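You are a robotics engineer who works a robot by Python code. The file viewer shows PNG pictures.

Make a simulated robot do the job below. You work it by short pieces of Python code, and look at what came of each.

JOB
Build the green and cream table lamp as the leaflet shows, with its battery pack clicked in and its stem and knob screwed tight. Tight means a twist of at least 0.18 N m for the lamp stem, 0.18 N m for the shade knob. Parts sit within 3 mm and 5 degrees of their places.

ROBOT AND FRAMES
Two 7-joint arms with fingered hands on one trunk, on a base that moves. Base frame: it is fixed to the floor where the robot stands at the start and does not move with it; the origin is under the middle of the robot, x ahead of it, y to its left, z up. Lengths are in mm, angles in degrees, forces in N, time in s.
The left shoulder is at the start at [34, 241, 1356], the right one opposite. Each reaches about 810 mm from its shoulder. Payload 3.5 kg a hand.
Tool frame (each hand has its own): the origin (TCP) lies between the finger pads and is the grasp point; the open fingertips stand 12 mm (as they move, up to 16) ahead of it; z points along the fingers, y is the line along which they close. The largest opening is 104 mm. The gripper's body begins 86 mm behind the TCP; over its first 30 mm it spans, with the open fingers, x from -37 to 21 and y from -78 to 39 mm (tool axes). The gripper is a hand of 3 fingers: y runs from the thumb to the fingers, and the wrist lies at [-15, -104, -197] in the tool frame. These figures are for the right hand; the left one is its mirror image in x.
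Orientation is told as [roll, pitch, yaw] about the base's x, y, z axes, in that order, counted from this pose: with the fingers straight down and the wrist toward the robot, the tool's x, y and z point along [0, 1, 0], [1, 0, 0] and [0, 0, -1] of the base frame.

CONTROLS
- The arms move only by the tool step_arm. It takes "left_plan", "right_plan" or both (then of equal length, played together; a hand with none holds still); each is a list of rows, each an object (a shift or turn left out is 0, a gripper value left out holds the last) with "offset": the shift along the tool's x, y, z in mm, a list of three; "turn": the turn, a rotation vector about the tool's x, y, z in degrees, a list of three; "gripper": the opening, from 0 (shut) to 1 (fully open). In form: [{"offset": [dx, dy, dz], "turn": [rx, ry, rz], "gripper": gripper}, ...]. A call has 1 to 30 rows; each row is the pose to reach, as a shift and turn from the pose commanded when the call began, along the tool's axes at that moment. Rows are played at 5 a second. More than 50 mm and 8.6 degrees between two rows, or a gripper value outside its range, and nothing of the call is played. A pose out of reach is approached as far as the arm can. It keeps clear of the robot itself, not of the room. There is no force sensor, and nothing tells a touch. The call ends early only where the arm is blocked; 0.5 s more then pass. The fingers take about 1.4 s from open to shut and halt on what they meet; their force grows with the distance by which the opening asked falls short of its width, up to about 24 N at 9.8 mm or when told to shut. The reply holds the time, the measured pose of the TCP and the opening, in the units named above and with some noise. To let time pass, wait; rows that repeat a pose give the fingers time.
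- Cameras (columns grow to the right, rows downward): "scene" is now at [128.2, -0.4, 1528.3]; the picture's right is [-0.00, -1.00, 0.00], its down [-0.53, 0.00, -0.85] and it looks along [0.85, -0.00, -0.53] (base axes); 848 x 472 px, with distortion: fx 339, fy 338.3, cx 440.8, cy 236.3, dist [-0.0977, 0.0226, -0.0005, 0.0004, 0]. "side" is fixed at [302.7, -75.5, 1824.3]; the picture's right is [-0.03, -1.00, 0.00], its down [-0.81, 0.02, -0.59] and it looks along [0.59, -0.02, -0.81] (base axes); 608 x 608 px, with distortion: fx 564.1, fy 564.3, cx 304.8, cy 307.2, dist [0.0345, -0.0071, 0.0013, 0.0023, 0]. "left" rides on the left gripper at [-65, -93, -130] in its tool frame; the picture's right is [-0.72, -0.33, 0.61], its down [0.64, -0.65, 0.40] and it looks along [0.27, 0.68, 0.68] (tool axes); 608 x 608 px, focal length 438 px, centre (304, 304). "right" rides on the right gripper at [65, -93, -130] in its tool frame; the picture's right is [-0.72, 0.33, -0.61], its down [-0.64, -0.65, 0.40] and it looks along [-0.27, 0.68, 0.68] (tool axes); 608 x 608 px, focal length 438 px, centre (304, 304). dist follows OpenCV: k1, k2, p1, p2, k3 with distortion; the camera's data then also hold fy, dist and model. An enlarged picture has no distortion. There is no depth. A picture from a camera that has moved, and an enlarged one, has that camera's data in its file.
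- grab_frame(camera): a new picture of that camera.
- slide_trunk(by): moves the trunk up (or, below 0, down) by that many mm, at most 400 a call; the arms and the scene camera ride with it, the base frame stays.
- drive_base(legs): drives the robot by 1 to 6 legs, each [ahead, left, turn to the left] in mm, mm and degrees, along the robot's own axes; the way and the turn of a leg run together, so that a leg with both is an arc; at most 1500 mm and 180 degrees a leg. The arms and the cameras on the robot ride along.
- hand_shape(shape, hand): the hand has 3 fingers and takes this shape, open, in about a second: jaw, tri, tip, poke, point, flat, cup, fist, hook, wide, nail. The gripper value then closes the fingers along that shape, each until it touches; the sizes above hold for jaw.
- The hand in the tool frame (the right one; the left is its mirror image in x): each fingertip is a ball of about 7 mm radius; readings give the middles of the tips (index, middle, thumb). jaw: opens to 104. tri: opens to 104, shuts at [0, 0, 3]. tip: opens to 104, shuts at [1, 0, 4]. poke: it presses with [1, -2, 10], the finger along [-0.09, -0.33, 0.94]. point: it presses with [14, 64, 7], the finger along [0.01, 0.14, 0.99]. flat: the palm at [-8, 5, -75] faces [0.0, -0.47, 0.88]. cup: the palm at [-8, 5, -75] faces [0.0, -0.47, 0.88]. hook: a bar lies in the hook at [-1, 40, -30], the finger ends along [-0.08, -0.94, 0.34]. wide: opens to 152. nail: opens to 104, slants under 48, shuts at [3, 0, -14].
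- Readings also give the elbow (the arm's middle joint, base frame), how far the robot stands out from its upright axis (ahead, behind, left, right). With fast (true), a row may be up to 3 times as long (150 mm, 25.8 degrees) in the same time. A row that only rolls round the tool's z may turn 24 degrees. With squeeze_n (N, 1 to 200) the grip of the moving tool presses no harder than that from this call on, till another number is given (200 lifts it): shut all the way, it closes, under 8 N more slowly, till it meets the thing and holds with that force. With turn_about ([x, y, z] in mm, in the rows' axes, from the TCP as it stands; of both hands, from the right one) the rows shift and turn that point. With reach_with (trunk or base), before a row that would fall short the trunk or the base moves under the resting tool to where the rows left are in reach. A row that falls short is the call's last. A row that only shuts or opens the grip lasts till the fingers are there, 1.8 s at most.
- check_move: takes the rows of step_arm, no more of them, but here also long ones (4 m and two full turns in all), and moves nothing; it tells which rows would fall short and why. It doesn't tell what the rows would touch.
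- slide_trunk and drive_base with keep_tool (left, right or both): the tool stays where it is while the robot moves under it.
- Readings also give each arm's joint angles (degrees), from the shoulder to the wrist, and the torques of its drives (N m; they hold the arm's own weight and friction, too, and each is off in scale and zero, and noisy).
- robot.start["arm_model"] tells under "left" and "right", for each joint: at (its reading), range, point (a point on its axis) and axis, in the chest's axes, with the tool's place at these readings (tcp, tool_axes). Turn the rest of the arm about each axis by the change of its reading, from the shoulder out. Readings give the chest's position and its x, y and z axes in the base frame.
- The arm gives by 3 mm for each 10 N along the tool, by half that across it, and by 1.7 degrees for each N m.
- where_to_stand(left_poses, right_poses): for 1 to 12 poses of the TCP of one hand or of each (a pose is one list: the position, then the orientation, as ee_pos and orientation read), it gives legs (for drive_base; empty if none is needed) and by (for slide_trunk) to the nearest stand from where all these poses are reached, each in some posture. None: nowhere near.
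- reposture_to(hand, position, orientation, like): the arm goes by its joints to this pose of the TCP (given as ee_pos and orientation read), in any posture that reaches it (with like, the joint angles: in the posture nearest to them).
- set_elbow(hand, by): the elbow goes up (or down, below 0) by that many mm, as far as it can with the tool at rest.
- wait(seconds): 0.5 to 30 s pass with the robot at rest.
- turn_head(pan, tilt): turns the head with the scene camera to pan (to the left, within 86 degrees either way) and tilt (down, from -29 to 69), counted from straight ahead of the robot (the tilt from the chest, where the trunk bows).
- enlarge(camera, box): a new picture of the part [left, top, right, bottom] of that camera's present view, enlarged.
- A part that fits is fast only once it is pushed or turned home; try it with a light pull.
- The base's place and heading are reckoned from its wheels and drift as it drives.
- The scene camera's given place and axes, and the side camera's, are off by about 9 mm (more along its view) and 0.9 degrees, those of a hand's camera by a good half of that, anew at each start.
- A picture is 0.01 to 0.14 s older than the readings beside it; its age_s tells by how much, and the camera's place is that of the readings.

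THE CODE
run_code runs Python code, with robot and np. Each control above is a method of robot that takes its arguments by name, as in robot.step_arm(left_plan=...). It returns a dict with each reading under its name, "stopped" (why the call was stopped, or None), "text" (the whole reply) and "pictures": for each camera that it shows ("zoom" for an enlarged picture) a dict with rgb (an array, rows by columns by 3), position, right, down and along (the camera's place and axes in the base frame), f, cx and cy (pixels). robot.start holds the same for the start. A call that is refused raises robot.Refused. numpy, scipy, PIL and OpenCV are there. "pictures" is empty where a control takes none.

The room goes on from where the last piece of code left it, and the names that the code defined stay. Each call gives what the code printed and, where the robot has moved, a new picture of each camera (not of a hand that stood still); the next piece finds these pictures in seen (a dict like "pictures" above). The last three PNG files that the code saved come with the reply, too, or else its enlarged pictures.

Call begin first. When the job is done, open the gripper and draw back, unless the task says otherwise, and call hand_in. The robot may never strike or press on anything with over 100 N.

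Request:
begin()

```text
The code runs in /workdir/runs/start0.
clock: 0.0
left_ee_pos: [470.7, 186.0, 1147.4]
left_orientation: [0.0, 0.0, 0.0]
left_opening: 103.9
left_shape: jaw
left_fingertips: [[-6.0, 58.1, 2.9], [10.7, 58.2, 4.3], [-0.1, -58.7, 1.6]]
left_joint angles: [34.8, 8.4, -13.4, 121.5, 7.8, -115.0, 17.5]
left_joint torques: [10.29, -0.89, 3.02, 3.63, 0.04, 0.58, 0.03]
left_elbow: [219.3, 277.8, 1120.2]
right_ee_pos: [494.8, -276.9, 1166.1]
right_orientation: [0.0, 0.0, 0.1]
right_opening: 103.6
right_shape: jaw
right_fingertips: [[6.0, 58.1, 3.0], [-10.6, 59.3, 4.6], [0.3, -59.2, 1.8]]
right_joint angles: [42.4, 37.6, -19.3, 115.0, 37.3, -101.5, 30.3]
right_joint torques: [11.48, 5.56, 3.33, 2.13, -0.25, 0.61, 0.06]
right_elbow: [212.4, -418.7, 1187.0]
trunk travel left (down, up): [-451.0, 303.0]
robot x, y, heading: [-3.0, 1.3, 0.2]
stands out: [571.0, 240.0, 335.0, 492.0]
chest position: [14.4, 1.4, 1357.6]
chest axes: [[0.9993, 0.0, -0.0385], [0.0, 1.0, 0.0], [0.0385, 0.0, 0.9993]]
head pan, tilt: [-0.2, 32.1]
at 0 s; pictures: scene, right, left, side
```

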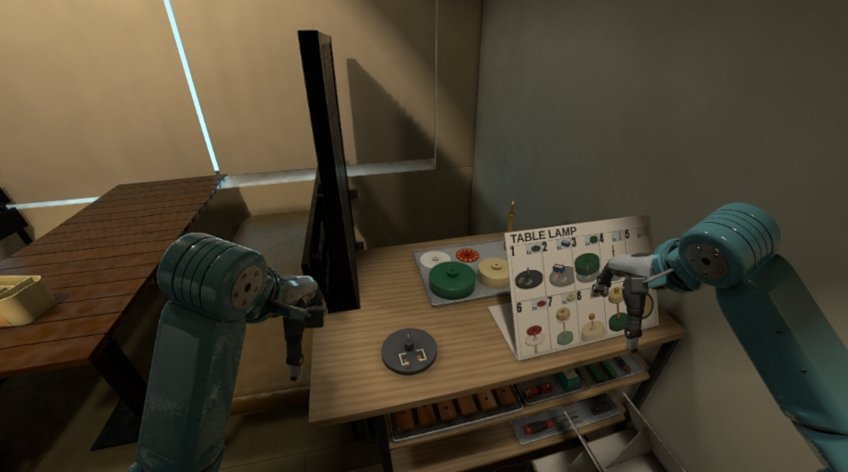

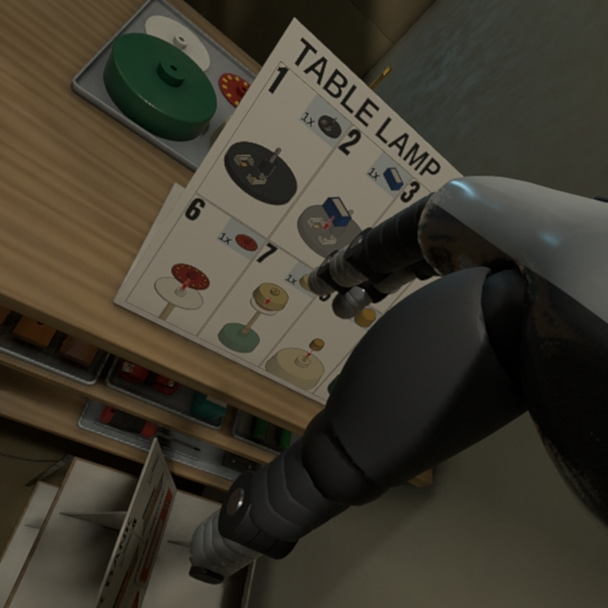

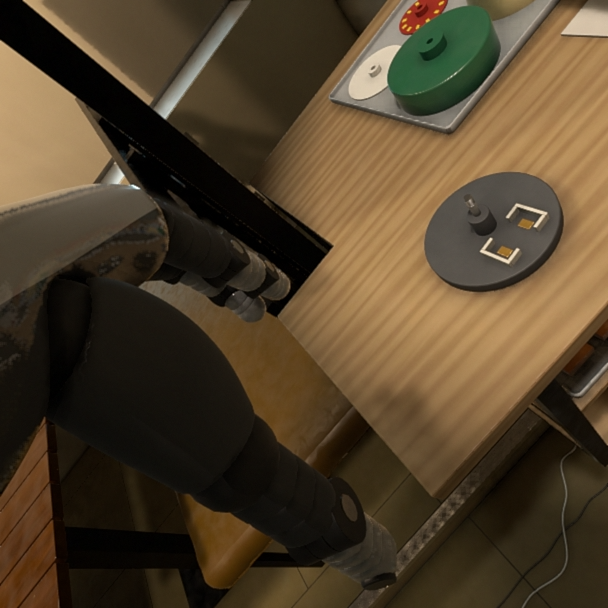

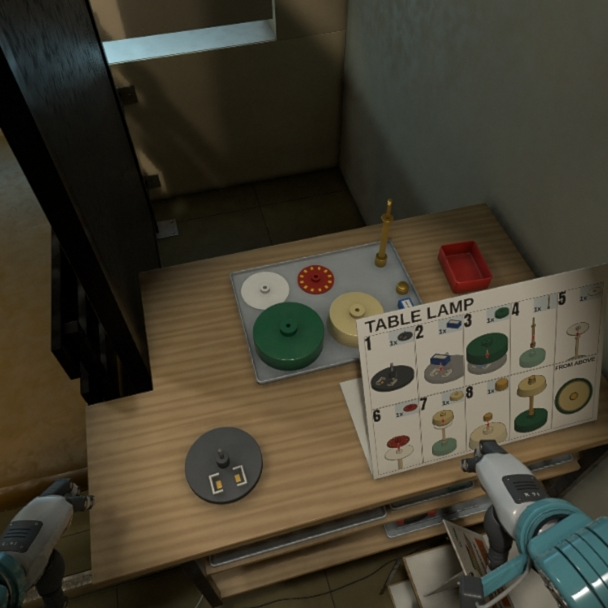

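```python
from PIL import Image
import cv2
def sv(name,img): Image.fromarray(np.asarray(img).astype(np.uint8)).save(name)
r=robot.enlarge(camera="side",box=[350,280,480,410]); sv("a.png",r["pictures"]["zoom"]["rgb"])
print(r["pictures"]["zoom"]["rgb"].shape, {k:v for k,v in r["pictures"]["zoom"].items() if k!="rgb"})
r=robot.enlarge(camera="side",box=[470,260,608,398]); sv("b.png",r["pictures"]["zoom"]["rgb"])
r=robot.enlarge(camera="side",box=[220,180,440,400]); sv("c.png",r["pictures"]["zoom"]["rgb"])
print(robot.start.keys())
print(robot.start["arm_model"])
```

```text
(608, 608, 3) {'position': array([ 302.7,  -75.5, 1824.3]), 'right': array([-0.0267, -0.9996,  0.    ]), 'down': array([-0.8058,  0.0215, -0.5919]), 'along': array([ 0.5917, -0.0158, -0.806 ]), 'f': 2644.2, 'cx': -210.3, 'cy': 127.3, 'age_s': 0.074}
dict_keys(['stopped', 'text', 'clock', 'left_ee_pos', 'left_orientation', 'left_opening', 'left_shape', 'left_fingertips', 'left_joint angles', 'left_joint torques', 'left_elbow', 'right_ee_pos', 'right_orientation', 'right_opening', 'right_shape', 'right_fingertips', 'right_joint angles', 'right_joint torques', 'right_elbow', 'trunk travel left (down, up)', 'robot x, y, heading', 'stands out', 'chest position', 'chest axes', 'head pan, tilt', 'pictures', 'arm_model'])
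{'left': {'at': [34.78, 8.4, -13.44, 121.46, 7.85, -114.95, 17.48], 'range': [[-66.0, 170.0], [-23.0, 147.0], [-147.0, 147.0], [2.0, 144.0], [-164.0, 164.0], [-115.0, 115.0], [-172.0, 172.0]], 'point': [[20.0, 173.5, 0.0], [20.0, 240.5, 0.0], [71.1, 253.7, -73.5], [213.7, 278.0, -229.9], [275.7, 253.9, -164.1], [352.1, 202.3, 1.2], [386.9, 202.3, -41.4]], 'axis': [[0.0, -1.0, 0.0], [0.8214, 0.0, 0.5704], [-0.5642, -0.1462, 0.8126], [-0.1098, -0.9622, -0.2493], [-0.4035, 0.2724, -0.8735], [-0.2328, -0.9538, -0.1899], [-0.632, 0.0, 0.7749]], 'slides': [False, False, False, False, False, False, False], 'tcp': [464.1, 187.2, -191.9], 'tool_axes': [[0.0001, 1.0, 0.0], [0.9993, -0.0001, 0.0384], [0.0384, 0.0, -0.9993]]}, 'right': {'at': [42.38, 37.59, -19.3, 115.04, 37.25, -101.53, 30.33], 'range': [[-66.0, 170.0], [-23.0, 147.0], [-147.0, 147.0], [2.0, 144.0], [-164.0, 164.0], [-115.0, 115.0], [-172.0, 172.0]], 'point': [[20.0, -173.5, 0.0], [20.0, -240.5, 0.0], [68.3, -295.7, -53.0], [205.0, -417.0, -162.6], [276.2, -385.5, -110.5], [376.2, -291.7, 20.0], [411.0, -291.7, -22.6]], 'axis': [[0.0, -1.0, 0.0], [-0.7387, 0.0, -0.674], [0.5341, -0.61, -0.5854], [-0.1438, -0.7479, 0.648], [0.5287, 0.4955, 0.6892], [0.3919, -0.8627, 0.3196], [0.6321, 0.0, -0.7749]], 'slides': [False, False, False, False, False, False, False], 'tcp': [488.2, -276.6, -173.1], 'tool_axes': [[-0.0006, 1.0, -0.0005], [0.9993, 0.0007, 0.0385], [0.0385, -0.0005, -0.9993]]}}
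at 0 s; pictures: a.png, b.png, c.png
```

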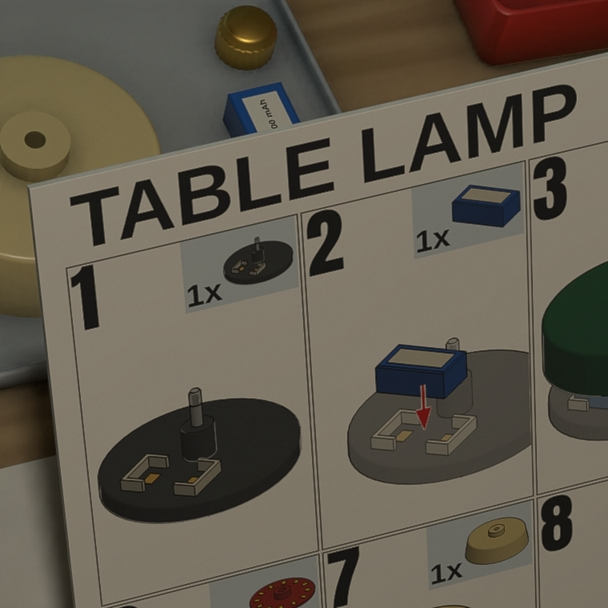

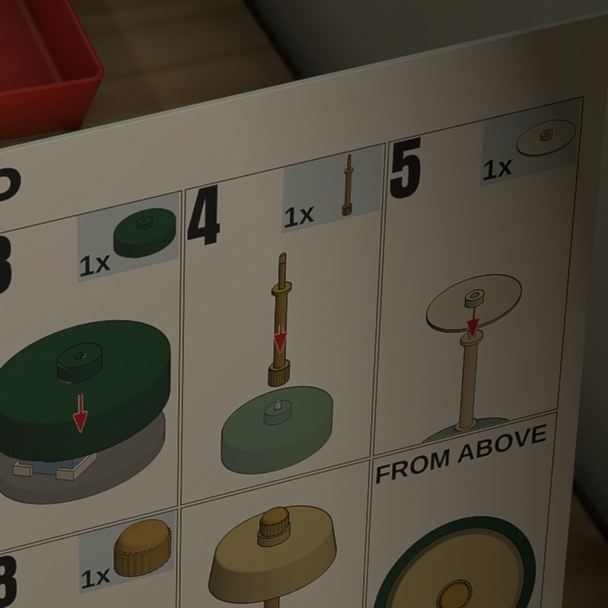

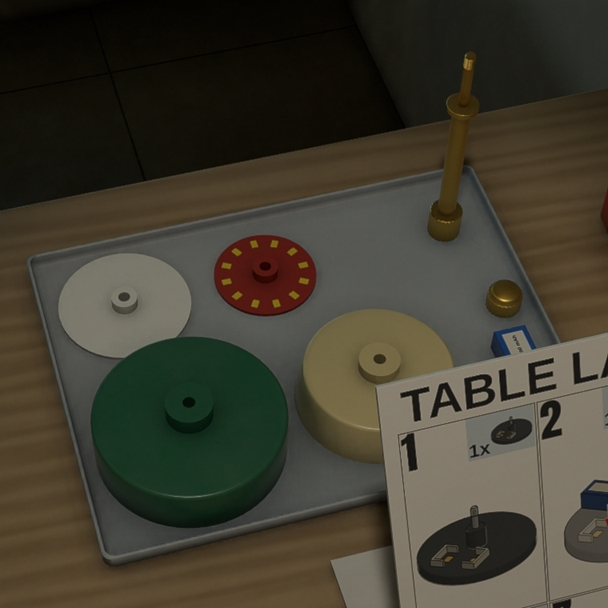

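```python
r=robot.enlarge(camera="side",box=[365,365,485,485]); sv("a.png",r["pictures"]["zoom"]["rgb"])
r=robot.enlarge(camera="side",box=[465,335,605,475]); sv("b.png",r["pictures"]["zoom"]["rgb"])
r=robot.enlarge(camera="side",box=[174,415,274,515]); sv("c.png",r["pictures"]["zoom"]["rgb"])
```

```text
at 0 s; pictures: a.png, b.png, c.png
```

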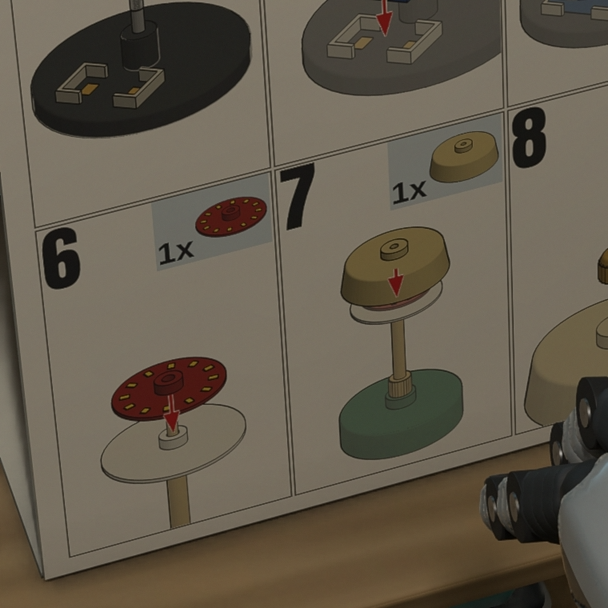

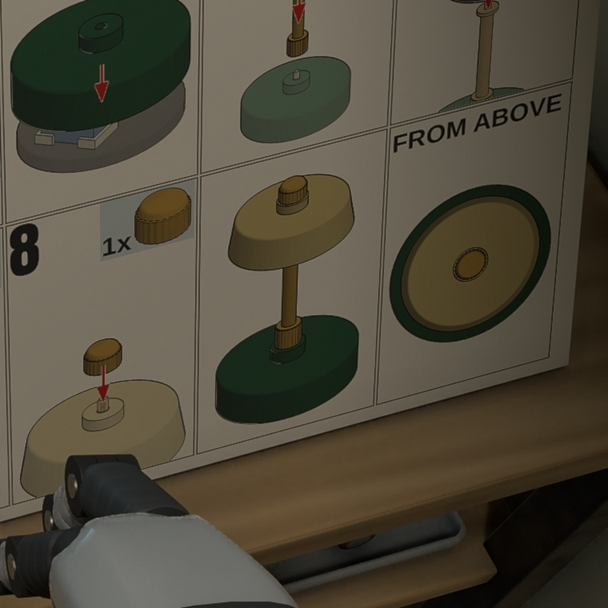

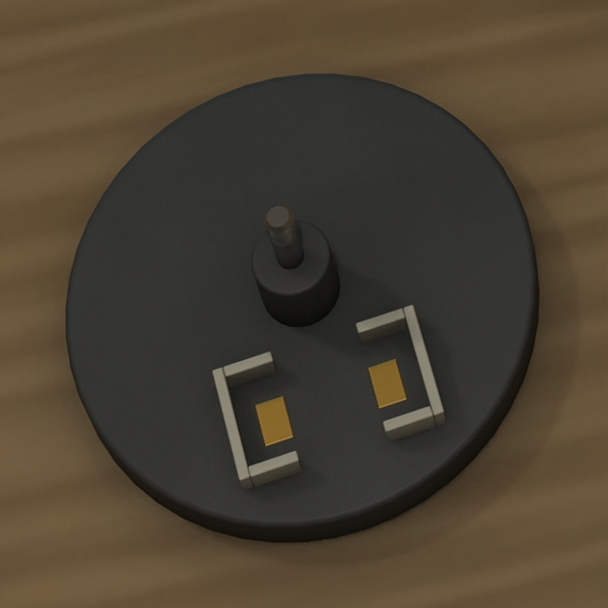

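```python
from scipy.spatial.transform import Rotation as Rot
from scipy.optimize import least_squares
np.set_printoptions(precision=1,suppress=True,linewidth=150)
for k,p in robot.start["pictures"].items(): print(k,{a:b for a,b in p.items() if a!="rgb"})
R0=np.array([[0,1,0],[1,0,0],[0,0,-1.]]).T
def Rof(o): return Rot.from_euler('xyz',o,degrees=True).as_matrix()@R0
def oof(R): return Rot.from_matrix(R@R0.T).as_euler('xyz',degrees=True)
def Kof(p): return np.array([[p['f'],0,p['cx']],[0,p.get('fy',p['f']),p['cy']],[0,0,1.]])
def camR(p): return np.array([p['right'],p['down'],p['along']],float)
def ray(p,uv):
    d=np.array(p.get('dist',np.zeros(5)),float)
    n=cv2.undistortPoints(np.array([[uv]],float),Kof(p),d)[0,0]
    v=camR(p).T@np.array([n[0],n[1],1.]); return np.array(p['position'],float),v/np.linalg.norm(v)
def proj(p,X):
    X=np.atleast_2d(np.array(X,float)); c=(X-np.array(p['position']))@camR(p).T
    d=np.array(p.get('dist',np.zeros(5)),float)
    return cv2.projectPoints(c,np.zeros(3),np.zeros(3),Kof(p),d)[0][:,0].squeeze()
def onz(p,uv,z):
    o,v=ray(p,uv); return o+v*(z-o[2])/v[2]
def tri(obs):
    A=np.zeros((3,3));b=np.zeros(3);rs=[ray(p,uv) for p,uv in obs]
    for o,v in rs:
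        M=np.eye(3)-np.outer(v,v);A+=M;b+=M@o
    X=np.linalg.solve(A,b)
    return X,np.array([np.linalg.norm(np.cross(X-o,v)) for o,v in rs])
S0=robot.start["pictures"]
zs=robot.enlarge(camera="scene",box=[370,310,450,390])["pictures"]["zoom"]; sv("a.png",zs['rgb'])
zl=robot.enlarge(camera="left",box=[415,155,575,315])["pictures"]["zoom"]; sv("b.png",zl['rgb'])
zt=robot.enlarge(camera="scene",box=[405,190,535,320])["pictures"]["zoom"]; sv("c.png",zt['rgb'])
```

```text
scene {'position': array([ 128.2,   -0.4, 1528.3]), 'right': array([-0., -1.,  0.]), 'down': array([-0.5,  0. , -0.8]), 'along': array([ 0.8, -0. , -0.5]), 'f': 339.0, 'cx': 440.8, 'cy': 236.3, 'fy': 338.3, 'dist': array([-0.1,  0. , -0. ,  0. ,  0. ]), 'model': 'radial', 'age_s': 0.038}
right {'position': array([ 402.1, -210.7, 1295.2]), 'right': array([ 0.3, -0.7,  0.6]), 'down': array([-0.7, -0.6, -0.4]), 'along': array([ 0.7, -0.3, -0.7]), 'f': 437.9, 'cx': 304.0, 'cy': 304.0, 'age_s': 0.047}
left {'position': array([ 376.2,  122.6, 1276.8]), 'right': array([-0.3, -0.7, -0.6]), 'down': array([-0.7,  0.6, -0.4]), 'along': array([ 0.7,  0.3, -0.7]), 'f': 437.9, 'cx': 304.0, 'cy': 304.0, 'age_s': 0.03}
side {'position': array([ 302.7,  -75.5, 1824.3]), 'right': array([-0., -1.,  0.]), 'down': array([-0.8,  0. , -0.6]), 'along': array([ 0.6, -0. , -0.8]), 'f': 564.1, 'cx': 304.8, 'cy': 307.2, 'fy': 564.3, 'dist': array([ 0., -0.,  0.,  0.,  0.]), 'model': 'radial', 'age_s': 0.074}
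at 0 s; pictures: a.png, b.png, c.png
```

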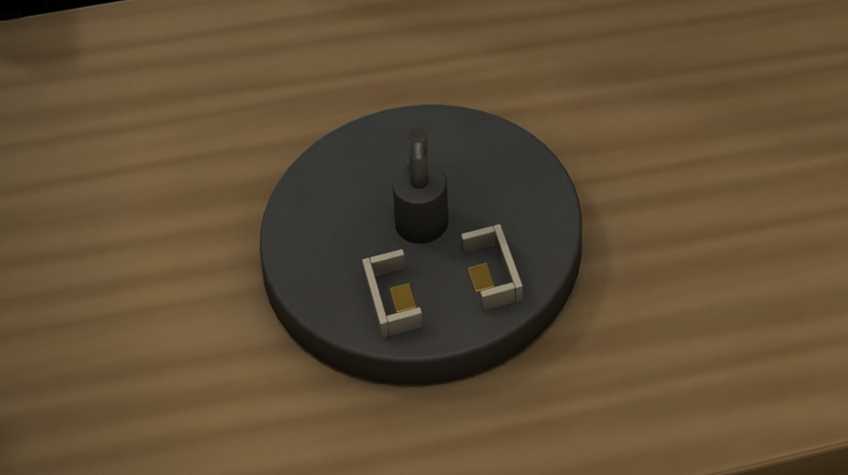

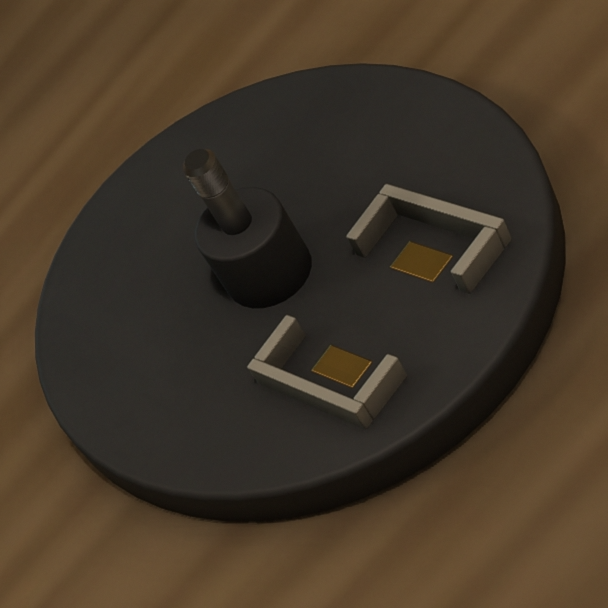

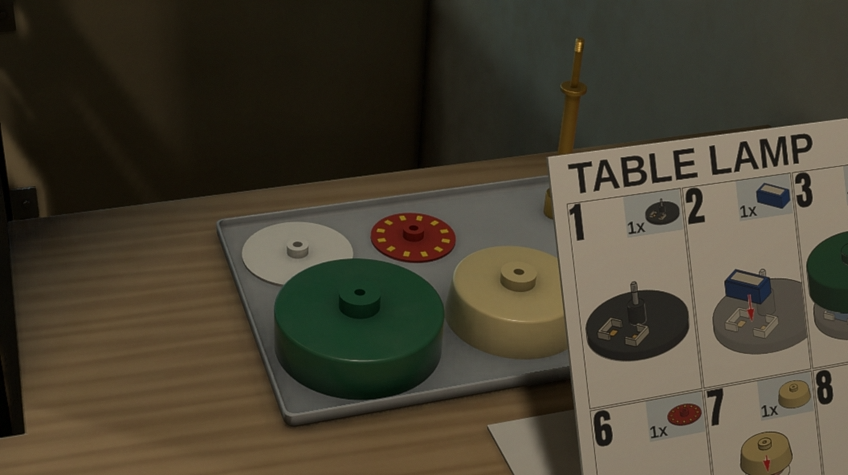

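```python
zb=robot.enlarge(camera="side",box=[174,415,274,515])["pictures"]["zoom"]
zc=robot.enlarge(camera="side",box=[220,180,440,400])["pictures"]["zoom"]
print("stud top",tri([(zb,(279,217)),(zs,(418,134)),(zl,(200,163))]))
print("padL",tri([(zb,(274,421)),(zs,(403,297)),(zl,(341,366))]))
print("padR",tri([(zb,(387,383)),(zs,(481,278)),(zl,(421,261))]))
print("green hole",tri([(zc,(189,402)),(zt,(360,292)),(S0['left'],(432,41))]))
print("white",tri([(zc,(124,297)),(zt,(297,245)),(S0['left'],(375,68))]))
print("red",tri([(zc,(265,266)),(zt,(414,228))]))
print("shade",tri([(zc,(380,359)),(zt,(519,271))]))
print("stemtop",tri([(zc,(470,56)),(zt,(580,41))]))
for n,uv in dict(knob=(505,293),bat=(517,343),stembot=(444,228),t1=(30,258),t2=(472,168),t3=(108,562)).items(): print(n,onz(zc,uv,850))
sd=S0['side']
for n,uv in dict(FL=(93,582),mid=(87,405),mid2=(152,392),BL=(140,272),BR=(487,204),FR=(607,444),lf1=(375,478),lf2=(598,423),lf3=(341,382)).items(): print(n,onz(sd,uv,845))
print("leaf TL",tri([(sd,(357,319)),(S0['scene'],(504,233)),(S0['right'],(295,17))]))
print("leaf BL",tri([(sd,(375,478)),(S0['scene'],(518,360)),(S0['right'],(114,302))]))
print("table FL",tri([(sd,(93,582)),(S0['scene'],(309,422)),(S0['left'],(432,496))]))
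```

```text
stud top (array([664.2,  61.4, 941.1]), array([ 7.6, 12.6,  8.2]))
padL (array([628.9,  67. , 886.5]), array([ 7.4, 12.5,  8.7]))
padR (array([637.9,  36.2, 887.3]), array([ 7.4, 13.1,  8.8]))
green hole (array([908.4, -51.1, 934.9]), array([10. , 17.1,  8.2]))
white (array([1032.7,   -1.4,  893.9]), array([11.2, 19.8,  9.5]))
red (array([1116.3, -111. ,  836.7]), array([11.1, 11.1]))
shade (array([ 990.1, -192.3,  878.3]), array([10.6, 10.6]))
stemtop (array([1168.4, -263.8, 1015.4]), array([10.7, 10.7]))
knob [1070.1 -311.1  850. ]
bat [1020.4 -314.   850. ]
stembot [1139.3 -269.8  850. ]
t1 [1116.4   68.6  850. ]
t2 [1205.5 -300.6  850. ]
t3 [836.5  -0.4 850. ]
FL [494.8 253.6 845. ]
mid [802.2 326.3 845. ]
mid2 [826.2 206.6 845. ]
BL [1130.1  274.2  845. ]
BR [1326.3 -553.   845. ]
FR [ 701.  -631.8  845. ]
lf1 [ 646.8 -207.7  845. ]
lf2 [ 741.8 -629.6  845. ]
lf3 [ 838.  -160.7  845. ]
leaf TL (array([ 777.9, -154.6, 1141.4]), array([10.8, 14.5,  8.4]))
leaf BL (array([ 645. , -193.9,  860.6]), array([12.2,  9.1,  8.5]))
table FL (array([499.2, 265.9, 836.9]), array([9.4, 8.6, 5.3]))
at 0 s; pictures: 011_zoom.png, 012_zoom.png
```

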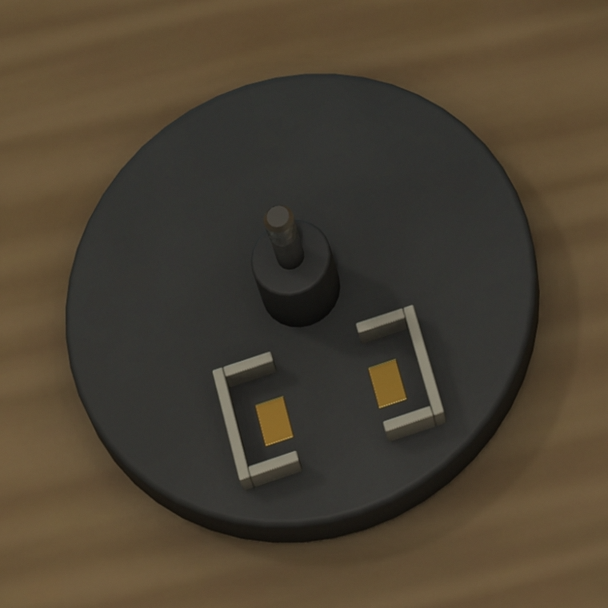

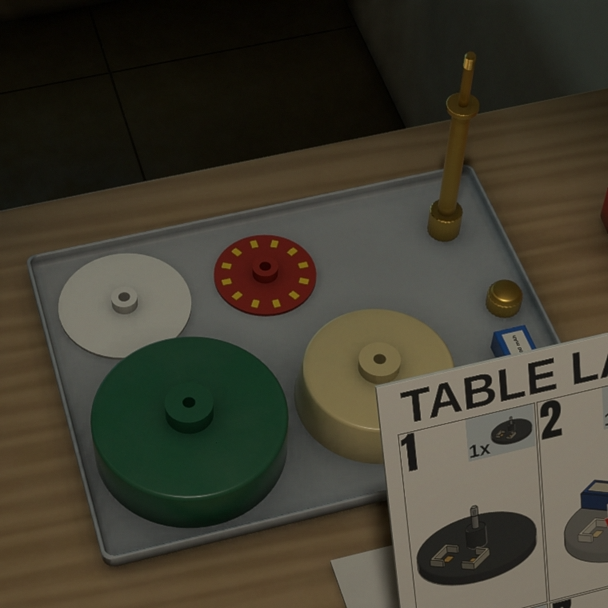

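```python
ims=[]
for i,(pan,tilt) in enumerate([(0,66),(50,55),(-50,55)]):
    r=robot.turn_head(pan=pan,tilt=tilt)
    p=robot.grab_frame(camera="scene")["pictures"]["scene"]; ims.append(p); sv(f"h{i}.png",p['rgb'])
r=robot.turn_head(pan=0,tilt=35)
print(r['text'])
```

```text
clock: 6.7
left_ee_pos: [470.7, 186.0, 1147.4]
left_orientation: [0.0, 0.0, 0.0]
left_opening: 103.9
left_shape: jaw
left_fingertips: [[-6.0, 58.1, 2.9], [10.7, 58.2, 4.3], [-0.1, -58.7, 1.6]]
left_joint angles: [34.8, 8.4, -13.4, 121.5, 7.8, -115.0, 17.5]
left_joint torques: [10.34, -0.89, 2.72, 3.62, 0.01, 0.6, 0.01]
left_elbow: [219.3, 277.8, 1120.2]
right_ee_pos: [494.8, -276.9, 1166.1]
right_orientation: [0.0, 0.0, 0.1]
right_opening: 103.6
right_shape: jaw
right_fingertips: [[6.0, 58.1, 3.0], [-10.6, 59.3, 4.6], [0.3, -59.2, 1.8]]
right_joint angles: [42.4, 37.6, -19.3, 115.0, 37.3, -101.5, 30.3]
right_joint torques: [11.62, 5.65, 3.31, 2.15, -0.24, 0.61, 0.06]
right_elbow: [212.4, -418.7, 1187.0]
trunk travel left (down, up): [-451.0, 303.0]
robot x, y, heading: [-3.0, 1.3, 0.2]
stands out: [571.0, 240.0, 335.0, 492.0]
chest position: [14.4, 1.4, 1357.6]
chest axes: [[0.9993, 0.0, -0.0385], [0.0, 1.0, 0.0], [0.0385, 0.0, 0.9993]]
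head pan, tilt: [0.1, 34.9]
at 7 s; pictures: scene, side, h0.png, h1.png, h2.png
```

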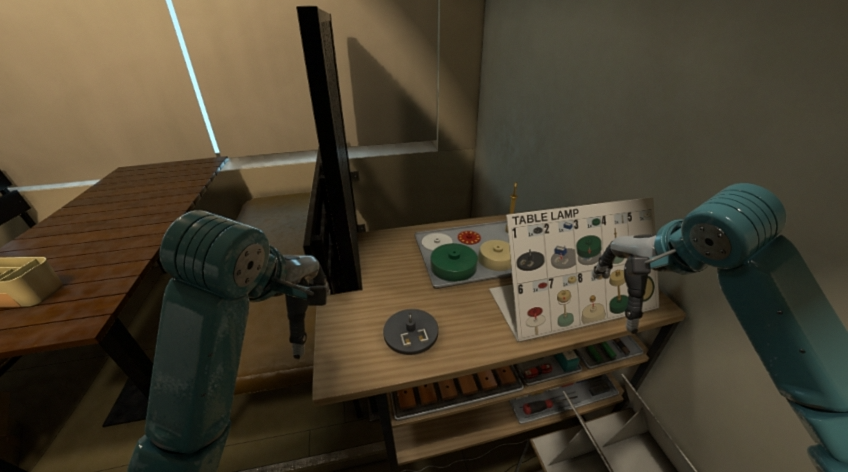

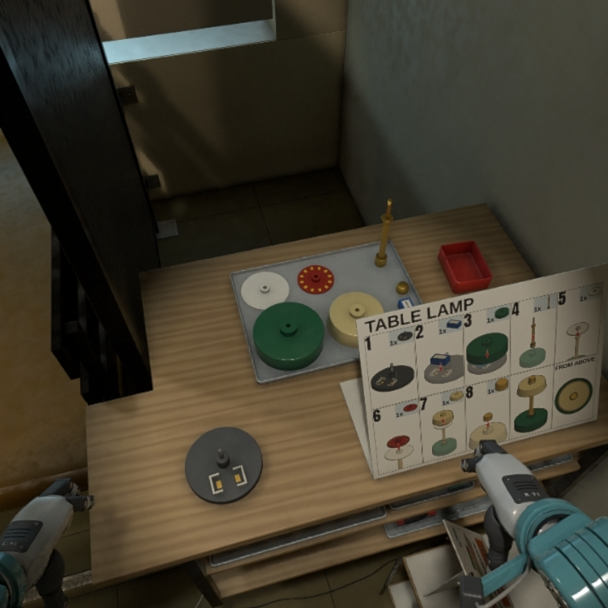

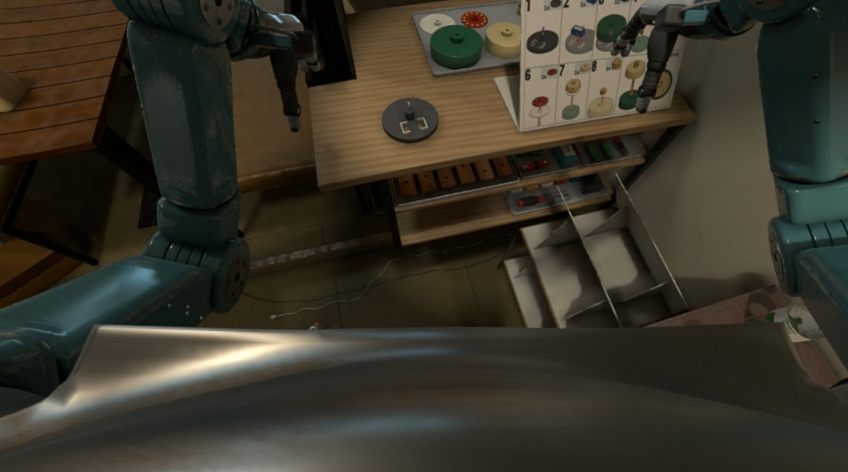

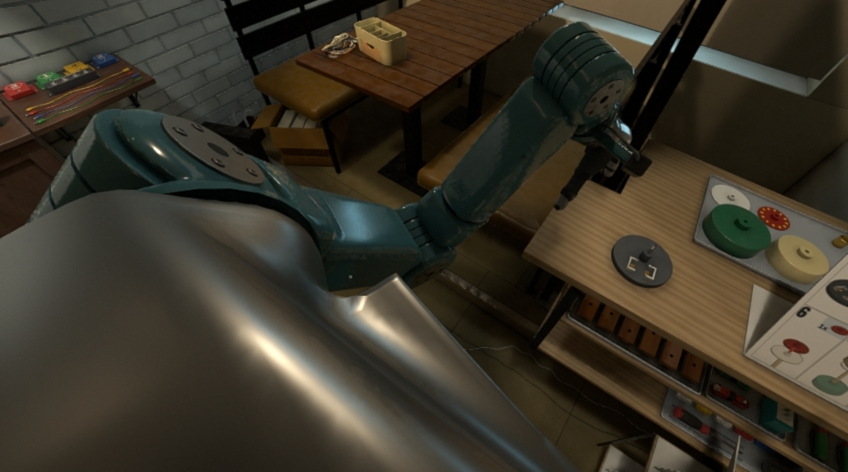

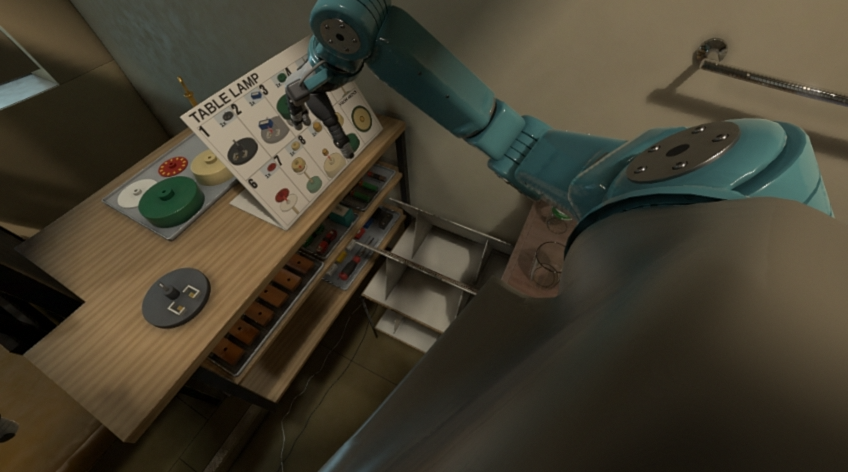

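```python
for hand in ["left","right"]:
  for name,P in dict(bat=[994,-305,880],stem=[1115,-262,1000],red=[1070,-100,885],white=[1045,-5,885],green=[910,-55,930],base=[664,61,1100]).items():
    for yaw in ([0,-40,-77] if hand=="left" else [13,-30]):
        r=robot.where_to_stand(**{hand+"_poses":[P+[0,0,yaw]]})
        print(hand,name,yaw,{k:r[k] for k in r if k in('legs','by')})
print(r['text'])
```

```text
left bat 0 {'legs': [[225.0, -75.0, 0.0], [0.0, 0.0, -60.0]], 'by': -300.0}
left bat -40 {'legs': [[225.0, -75.0, 0.0], [0.0, 0.0, -60.0]], 'by': -300.0}
left bat -77 {'legs': [[375.0, -75.0, 0.0], [0.0, 0.0, -60.0]], 'by': -100.0}
left stem 0 {'legs': [[375.0, -75.0, 0.0], [0.0, 0.0, -60.0]], 'by': -200.0}
left stem -40 {'legs': [[375.0, -75.0, 0.0], [0.0, 0.0, -60.0]], 'by': -200.0}
left stem -77 {'legs': [[375.0, -75.0, 0.0], [0.0, 0.0, -60.0]], 'by': -200.0}
left red 0 {'legs': [[375.0, -75.0, 0.0], [0.0, 0.0, -30.0]], 'by': -200.0}
left red -40 {'legs': [[375.0, -75.0, 0.0], [0.0, 0.0, -30.0]], 'by': -200.0}
left red -77 {'legs': [[375.0, -75.0, 0.0], [0.0, 0.0, -60.0]], 'by': -200.0}
left white 0 {'legs': [[375.0, -75.0, 0.0], [0.0, 0.0, -15.0]], 'by': -200.0}
left white -40 {'legs': [[375.0, -75.0, 0.0], [0.0, 0.0, -15.0]], 'by': -200.0}
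left white -77 {'legs': [[375.0, -75.0, 0.0], [0.0, 0.0, -30.0]], 'by': -200.0}
left green 0 {'legs': [[375.0, -75.0, 0.0]], 'by': -100.0}
left green -40 {'legs': [[375.0, -75.0, 0.0]], 'by': -100.0}
left green -77 {'legs': [[375.0, -75.0, 0.0]], 'by': -200.0}
left base 0 {'legs': [[75.0, -75.0, 0.0]], 'by': 0.0}
left base -40 {'legs': [[150.0, 0.0, 0.0]], 'by': 0.0}
left base -77 {'legs': [[150.0, 0.0, 0.0]], 'by': -100.0}
right bat 13 {'legs': [[375.0, -75.0, 0.0]], 'by': -200.0}
right bat -30 {'legs': [[375.0, -75.0, 0.0]], 'by': -200.0}
right stem 13 {'legs': [[375.0, -75.0, 0.0], [0.0, 0.0, 30.0]], 'by': -200.0}
right stem -30 {'legs': [[375.0, -75.0, 0.0], [0.0, 0.0, 30.0]], 'by': -200.0}
right red 13 {'legs': [[300.0, 0.0, 0.0], [0.0, 0.0, 30.0]], 'by': -300.0}
right red -30 {'legs': [[300.0, 0.0, 0.0], [0.0, 0.0, 30.0]], 'by': -300.0}
right white 13 {'legs': [[300.0, 75.0, 0.0], [0.0, 0.0, 30.0]], 'by': -200.0}
right white -30 {'legs': [[300.0, 150.0, 0.0], [0.0, 0.0, 30.0]], 'by': -200.0}
right green 13 {'legs': [[300.0, 0.0, 0.0]], 'by': -200.0}
right green -30 {'legs': [[300.0, 75.0, 0.0]], 'by': -200.0}
right base 13 {'legs': [[150.0, 0.0, 0.0]], 'by': 0.0}
right base -30 {'legs': [[150.0, 75.0, 0.0]], 'by': 0.0}
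legs: [[150.0, 75.0, 0.0]]
by: 0.0
at 7 s; pictures: scene, side
```

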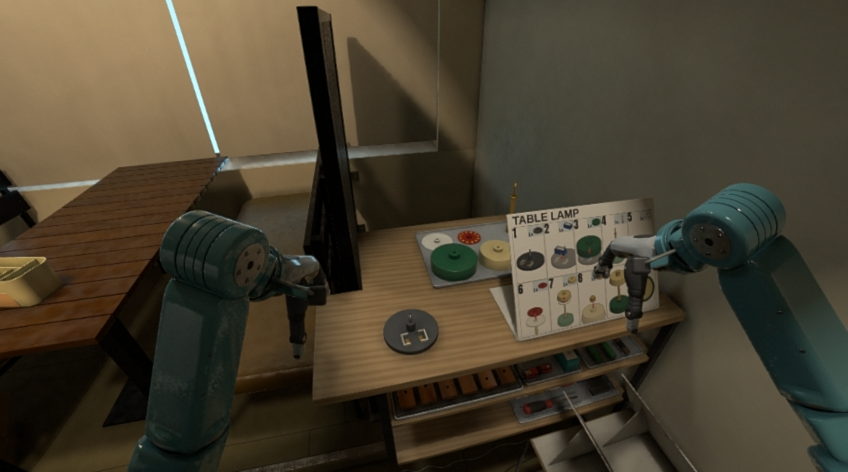

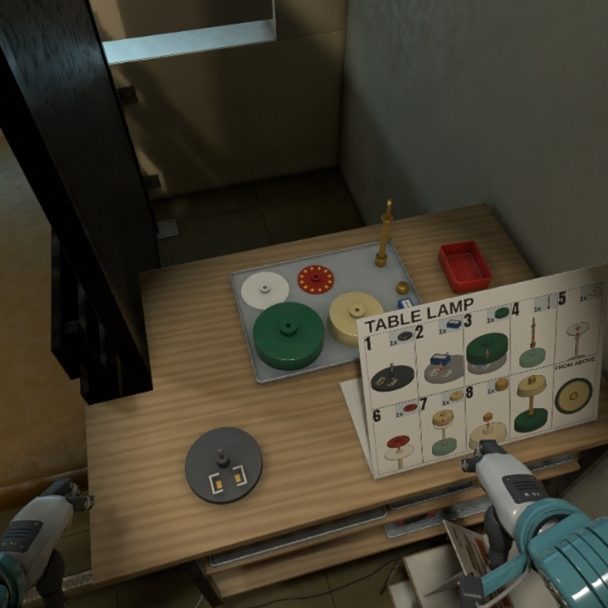

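```python
chest_tab=[(0,robot.start['chest position'],robot.start['chest axes'])]
for i in range(3):
    r=robot.slide_trunk(by=-100,keep_tool="both")
    print(r['stopped'],r['chest position'],np.round(r['chest axes'],3).tolist(),r['stands out'],r['left_ee_pos'],r['right_ee_pos'],r['left_elbow'],r['right_elbow'],r['trunk travel left (down, up)'])
    chest_tab.append((-100*(i+1),r['chest position'],r['chest axes']))
    if r['stopped']: break
print(r['text'])
```

```text
None [34.0, -0.3, 1257.1] [[0.996, 0.0, -0.09], [0.0, 1.0, 0.0], [0.09, 0.0, 0.996]] [571.0, 240.0, 475.0, 496.0] [470.1, 187.1, 1148.2] [494.9, -276.8, 1166.4] [292.7, 401.8, 1162.2] [270.0, -423.1, 1146.9] [-351.0, 403.0]
None [60.5, -0.1, 1159.3] [[0.986, 0.0, -0.168], [0.0, 1.0, 0.0], [0.168, 0.0, 0.986]] [571.0, 240.0, 495.0, 531.0] [469.9, 187.1, 1148.4] [494.4, -277.2, 1166.4] [320.5, 421.6, 1175.4] [296.9, -454.0, 1156.0] [-251.0, 503.0]
None [99.8, 0.2, 1056.8] [[0.961, 0.0, -0.276], [0.0, 1.0, 0.0], [0.276, 0.0, 0.961]] [570.0, 240.0, 493.0, 532.0] [469.5, 187.3, 1148.8] [493.2, -275.6, 1167.2] [333.0, 419.1, 1171.5] [304.6, -458.9, 1153.9] [-151.0, 603.0]
clock: 13.2
left_ee_pos: [469.5, 187.3, 1148.8]
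left_orientation: [0.0, -0.1, 0.0]
left_opening: 103.9
left_shape: jaw
left_fingertips: [[-6.0, 58.1, 2.9], [10.7, 58.2, 4.3], [-0.1, -58.7, 1.6]]
left_joint angles: [132.2, 40.9, -59.0, 108.6, 89.5, -115.1, 65.3]
left_joint torques: [8.91, -2.22, 4.92, -1.17, -0.34, 0.34, 0.06]
left_elbow: [333.0, 419.1, 1171.5]
right_ee_pos: [493.2, -275.6, 1167.2]
right_orientation: [0.0, -0.1, 0.2]
right_opening: 103.6
right_shape: jaw
right_fingertips: [[6.0, 58.1, 3.0], [-10.6, 59.3, 4.6], [0.3, -59.2, 1.8]]
right_joint angles: [130.5, 50.0, -55.9, 100.1, 85.8, -115.2, 46.7]
right_joint torques: [9.49, -2.58, 3.1, -1.49, -0.44, 0.61, 0.09]
right_elbow: [304.6, -458.9, 1153.9]
trunk travel left (down, up): [-151.0, 603.0]
robot x, y, heading: [-3.0, 1.3, 0.2]
stands out: [570.0, 240.0, 493.0, 532.0]
chest position: [99.8, 0.2, 1056.8]
chest axes: [[0.9611, 0.0, -0.2762], [0.0, 1.0, 0.0], [0.2762, 0.0, 0.9611]]
head pan, tilt: [0.1, 34.9]
at 13 s; pictures: scene, side
```

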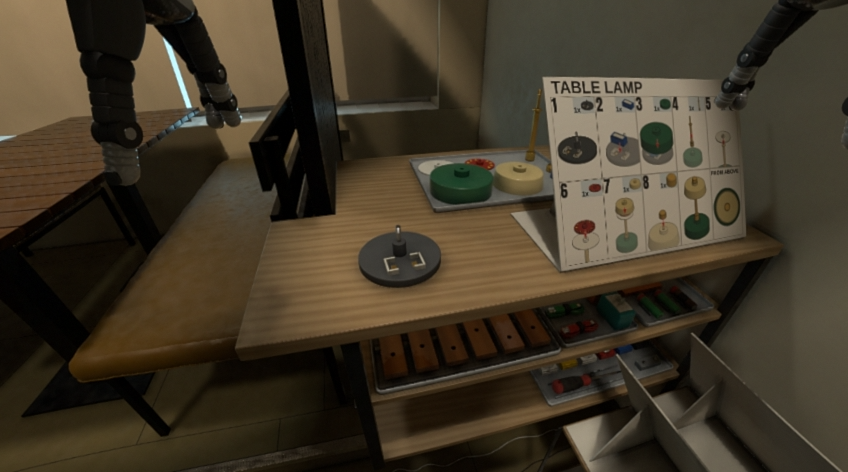

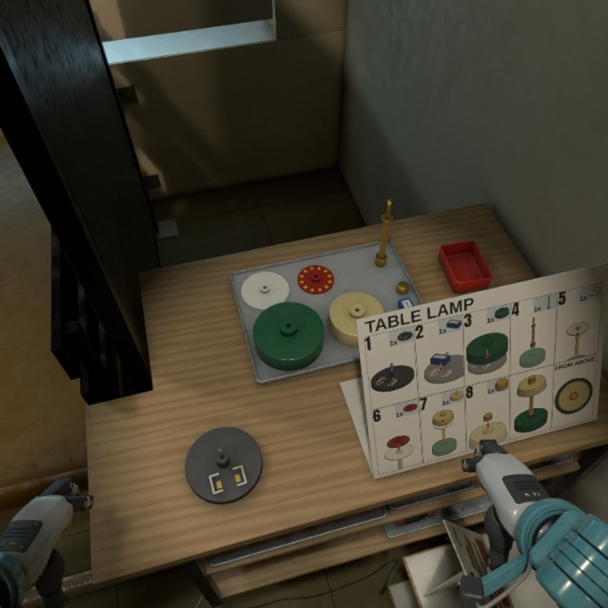

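```python
lo=seen['scene']; hi=S0['scene']; dn=ims[0]
print({a:b for a,b in lo.items() if a!="rgb"})
for n,(a,b) in dict(cardR=((693,335),(622,393)),cardM=((617,358),(564,411)),cardL=((565,427),(531,460)),leafTL=((543,77),(504,233)),leafBL=((560,271),(518,360)),leafBR=((746,237),(659,324)),tableFL=((236,347),(309,422)),tableFR=((782,243),(685,333)),postR=((335,214),(360,308)),stud=((398,226),(409,334)),green=((462,166),(452,271))).items():
    print(n,tri([(lo,a),(hi,b)]))
for n,(a,b) in dict(cardR=((693,335),(615,175)),cardM=((617,358),(554,184)),cardL=((565,427),(521,228)),shelfL=((383,459),(402,246)),tableFL=((236,347),(318,186))).items():
    print(n,tri([(lo,a),(dn,b)]))
for z in (0,200,400): print(z,[onz(dn,uv,z) for uv in [(503,261),(526,326),(521,228),(560,324),(689,308),(250,265),(385,240)]])
AM=robot.start['arm_model']
def fk(hand,q):
    m=AM[hand]; R=np.eye(3); t=np.zeros(3); pts=[];axs=[]
    for i in range(7):
        p=np.array(m['point'][i]); a=np.array(m['axis'][i]); a=a/np.linalg.norm(a)
        pts.append(R@p+t); axs.append(R@a)
        Ri=Rot.from_rotvec(a*np.radians(q[i]-m['at'][i])).as_matrix()
        t=R@(p-Ri@p)+t; R=R@Ri
    return R@np.array(m['tcp'])+t, R@np.array(m['tool_axes']).T, np.array(pts), np.array(axs)
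def fkw(hand,r):
    C=np.array(r['chest axes']).T; c=np.array(r['chest position'])
    p,R,pts,axs=fk(hand,r[hand+'_joint angles'])
    return C@p+c, C@R, pts@C.T+c, axs@C.T
for h in ('left','right'):
    p,R,pts,axs=fkw(h,r); print(p,r[h+'_ee_pos'],oof(R)); print(pts)
sv("a.png",robot.enlarge(camera="scene",box=[230,0,430,240])["pictures"]["zoom"]['rgb'])
sv("b.png",robot.enlarge(camera="scene",box=[400,60,600,280])["pictures"]["zoom"]['rgb'])
```

```text
{'position': array([ 236.2,    0.2, 1216.9]), 'right': array([ 0., -1.,  0.]), 'down': array([-0.6, -0. , -0.8]), 'along': array([ 0.8,  0. , -0.6]), 'f': 339.0, 'cx': 440.8, 'cy': 236.3, 'fy': 338.3, 'dist': array([-0.1,  0. , -0. ,  0. ,  0. ]), 'model': 'radial', 'age_s': 0.052}
cardR (array([ 644.7, -497.8,  695.1]), array([1.3, 1.3]))
cardM (array([ 605.2, -325.4,  685.6]), array([1.5, 1.5]))
cardL (array([ 562.9, -257.1,  505.8]), array([0.3, 0.3]))
leafTL (array([ 770.3, -146.9, 1132.9]), array([2.9, 2.9]))
leafBL (array([ 618.9, -178. ,  886.9]), array([0.1, 0.1]))
leafBR (array([ 733.6, -585.8,  869.2]), array([0.2, 0.2]))
tableFL (array([484.4, 259.4, 870.2]), array([5., 5.]))
tableFR (array([ 697. , -631.2,  877.4]), array([4.3, 4.3]))
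postR (array([806.2, 215.1, 872. ]), array([4.2, 4.2]))
stud (array([641.2,  64.9, 952.2]), array([2.9, 2.9]))
green (array([874.4, -37.9, 945.3]), array([3.4, 3.4]))
cardR (array([ 629.7, -488.7,  703.8]), array([5.7, 5.7]))
cardM (array([ 571.8, -297. ,  732.7]), array([0.6, 0.6]))
cardL (array([ 565.6, -262.1,  488.3]), array([4.7, 4.7]))
shelfL (array([605.5, 155. , 228.6]), array([1.5, 1.5]))
tableFL (array([492.4, 266.1, 858.8]), array([4.6, 4.6]))
0 [array([ 621.9, -289.1,    0. ]), array([ 322.7, -368.1,    0. ]), array([ 791.4, -389.7,    0. ]), array([ 328.9, -518.7,    0. ]), array([  385.6, -1137.5,     0. ]), array([599.6, 904. ,   0. ]), array([728.9, 264.7,   0. ])]
200 [array([ 550.2, -250. ,  200. ]), array([ 291.6, -318.3,  200. ]), array([ 696.8, -337. ,  200. ]), array([ 296.9, -448.5,  200. ]), array([ 346. , -983.6,  200. ]), array([530.9, 781.6, 200. ]), array([642.7, 228.9, 200. ])]
400 [array([ 478.6, -210.9,  400. ]), array([ 260.4, -268.5,  400. ]), array([ 602.2, -284.3,  400. ]), array([ 264.9, -378.3,  400. ]), array([ 306.3, -829.6,  400. ]), array([462.3, 659.3, 400. ]), array([556.6, 193. , 400. ])]
[ 469.9  187.3 1148.2] [469.5, 187.3, 1148.8] [ 0.  -0.1 -0. ]
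[[ 119.   173.7 1051.3]
 [ 119.   240.7 1051.3]
 [ 180.4  299.9 1081.5]
 [ 331.5  419.6 1172.2]
 [ 356.6  358.2 1238.2]
 [ 365.2  202.4 1345.4]
 [ 398.4  202.4 1301.5]]
[ 494.6 -276.4 1167. ] [493.2, -275.6, 1167.2] [ 0.  -0.1  0.1]
[[ 119.  -173.3 1051.3]
 [ 119.  -240.3 1051.3]
 [ 172.  -309.6 1075.3]
 [ 305.4 -456.1 1153.7]
 [ 344.9 -416.4 1228.8]
 [ 389.7 -291.8 1364.1]
 [ 423.  -291.7 1320.2]]
at 13 s; pictures: a.png, b.png
```

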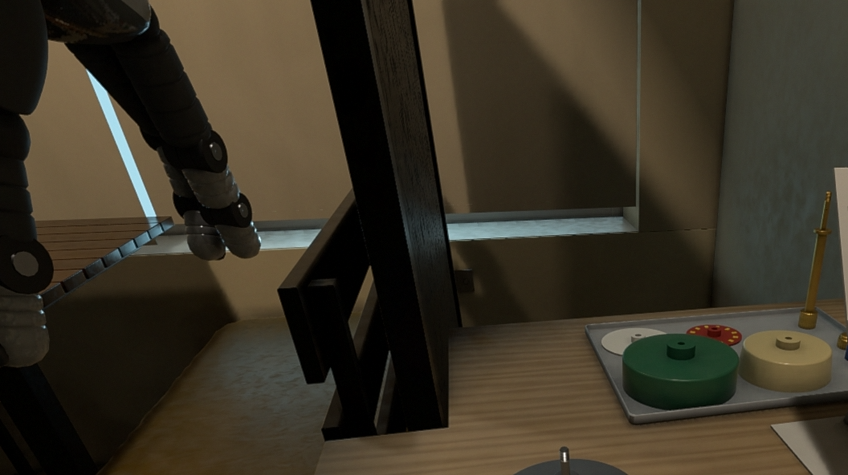

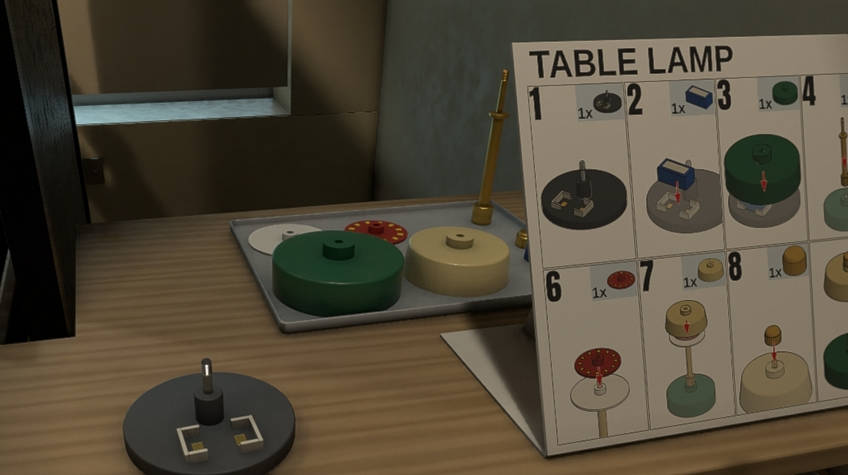

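```python
r=robot.slide_trunk(by=200,keep_tool="both"); print(r['stopped'],r['chest position'])
for P in [[1200,0,900],[1300,0,900],[1200,-200,900],[1300,-200,900],[1150,200,900],[1200,-400,900],[1000,-500,1200],[900,-700,1200],[1100,500,1000]]:
    out=[]
    for hand in ("left","right"):
        r=robot.where_to_stand(**{hand+"_poses":[P+[0,0,0]]})
        out.append({k:r.get(k) for k in ('legs','by')})
    print(P,out)
```

```text
None [32.2, -0.2, 1258.3]
[1200, 0, 900] [{'legs': [[375.0, -75.0, 0.0], [0.0, 0.0, -60.0]], 'by': -100.0}, {'legs': [[525.0, 375.0, 0.0], [0.0, 0.0, 30.0]], 'by': 0.0}]
[1300, 0, 900] [{'legs': [[525.0, 375.0, 0.0], [0.0, 0.0, -90.0]], 'by': 0.0}, {'legs': [[525.0, 450.0, 0.0], [0.0, 0.0, 30.0]], 'by': -200.0}]
[1200, -200, 900] [{'legs': [[375.0, -75.0, 0.0], [0.0, 0.0, -60.0]], 'by': -100.0}, {'legs': [[375.0, -75.0, 0.0], [0.0, 0.0, 60.0]], 'by': -100.0}]
[1300, -200, 900] [{'legs': None, 'by': None}, {'legs': None, 'by': None}]
[1150, 200, 900] [{'legs': [[375.0, -75.0, 0.0], [0.0, 0.0, -30.0]], 'by': -100.0}, {'legs': [[525.0, 450.0, 0.0]], 'by': -100.0}]
[1200, -400, 900] [{'legs': [[375.0, -75.0, 0.0], [0.0, 0.0, -90.0]], 'by': -200.0}, {'legs': None, 'by': None}]
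[1000, -500, 1200] [{'legs': [[375.0, -75.0, 0.0], [0.0, 0.0, -90.0]], 'by': 100.0}, {'legs': [[375.0, -75.0, 0.0], [0.0, 0.0, 30.0]], 'by': 0.0}]
[900, -700, 1200] [{'legs': None, 'by': None}, {'legs': [[375.0, -75.0, 0.0], [0.0, 0.0, 15.0]], 'by': 100.0}]
[1100, 500, 1000] [{'legs': [[525.0, 375.0, 0.0]], 'by': 0.0}, {'legs': [[525.0, 525.0, 0.0]], 'by': 0.0}]
at 17 s; pictures: scene, side
```

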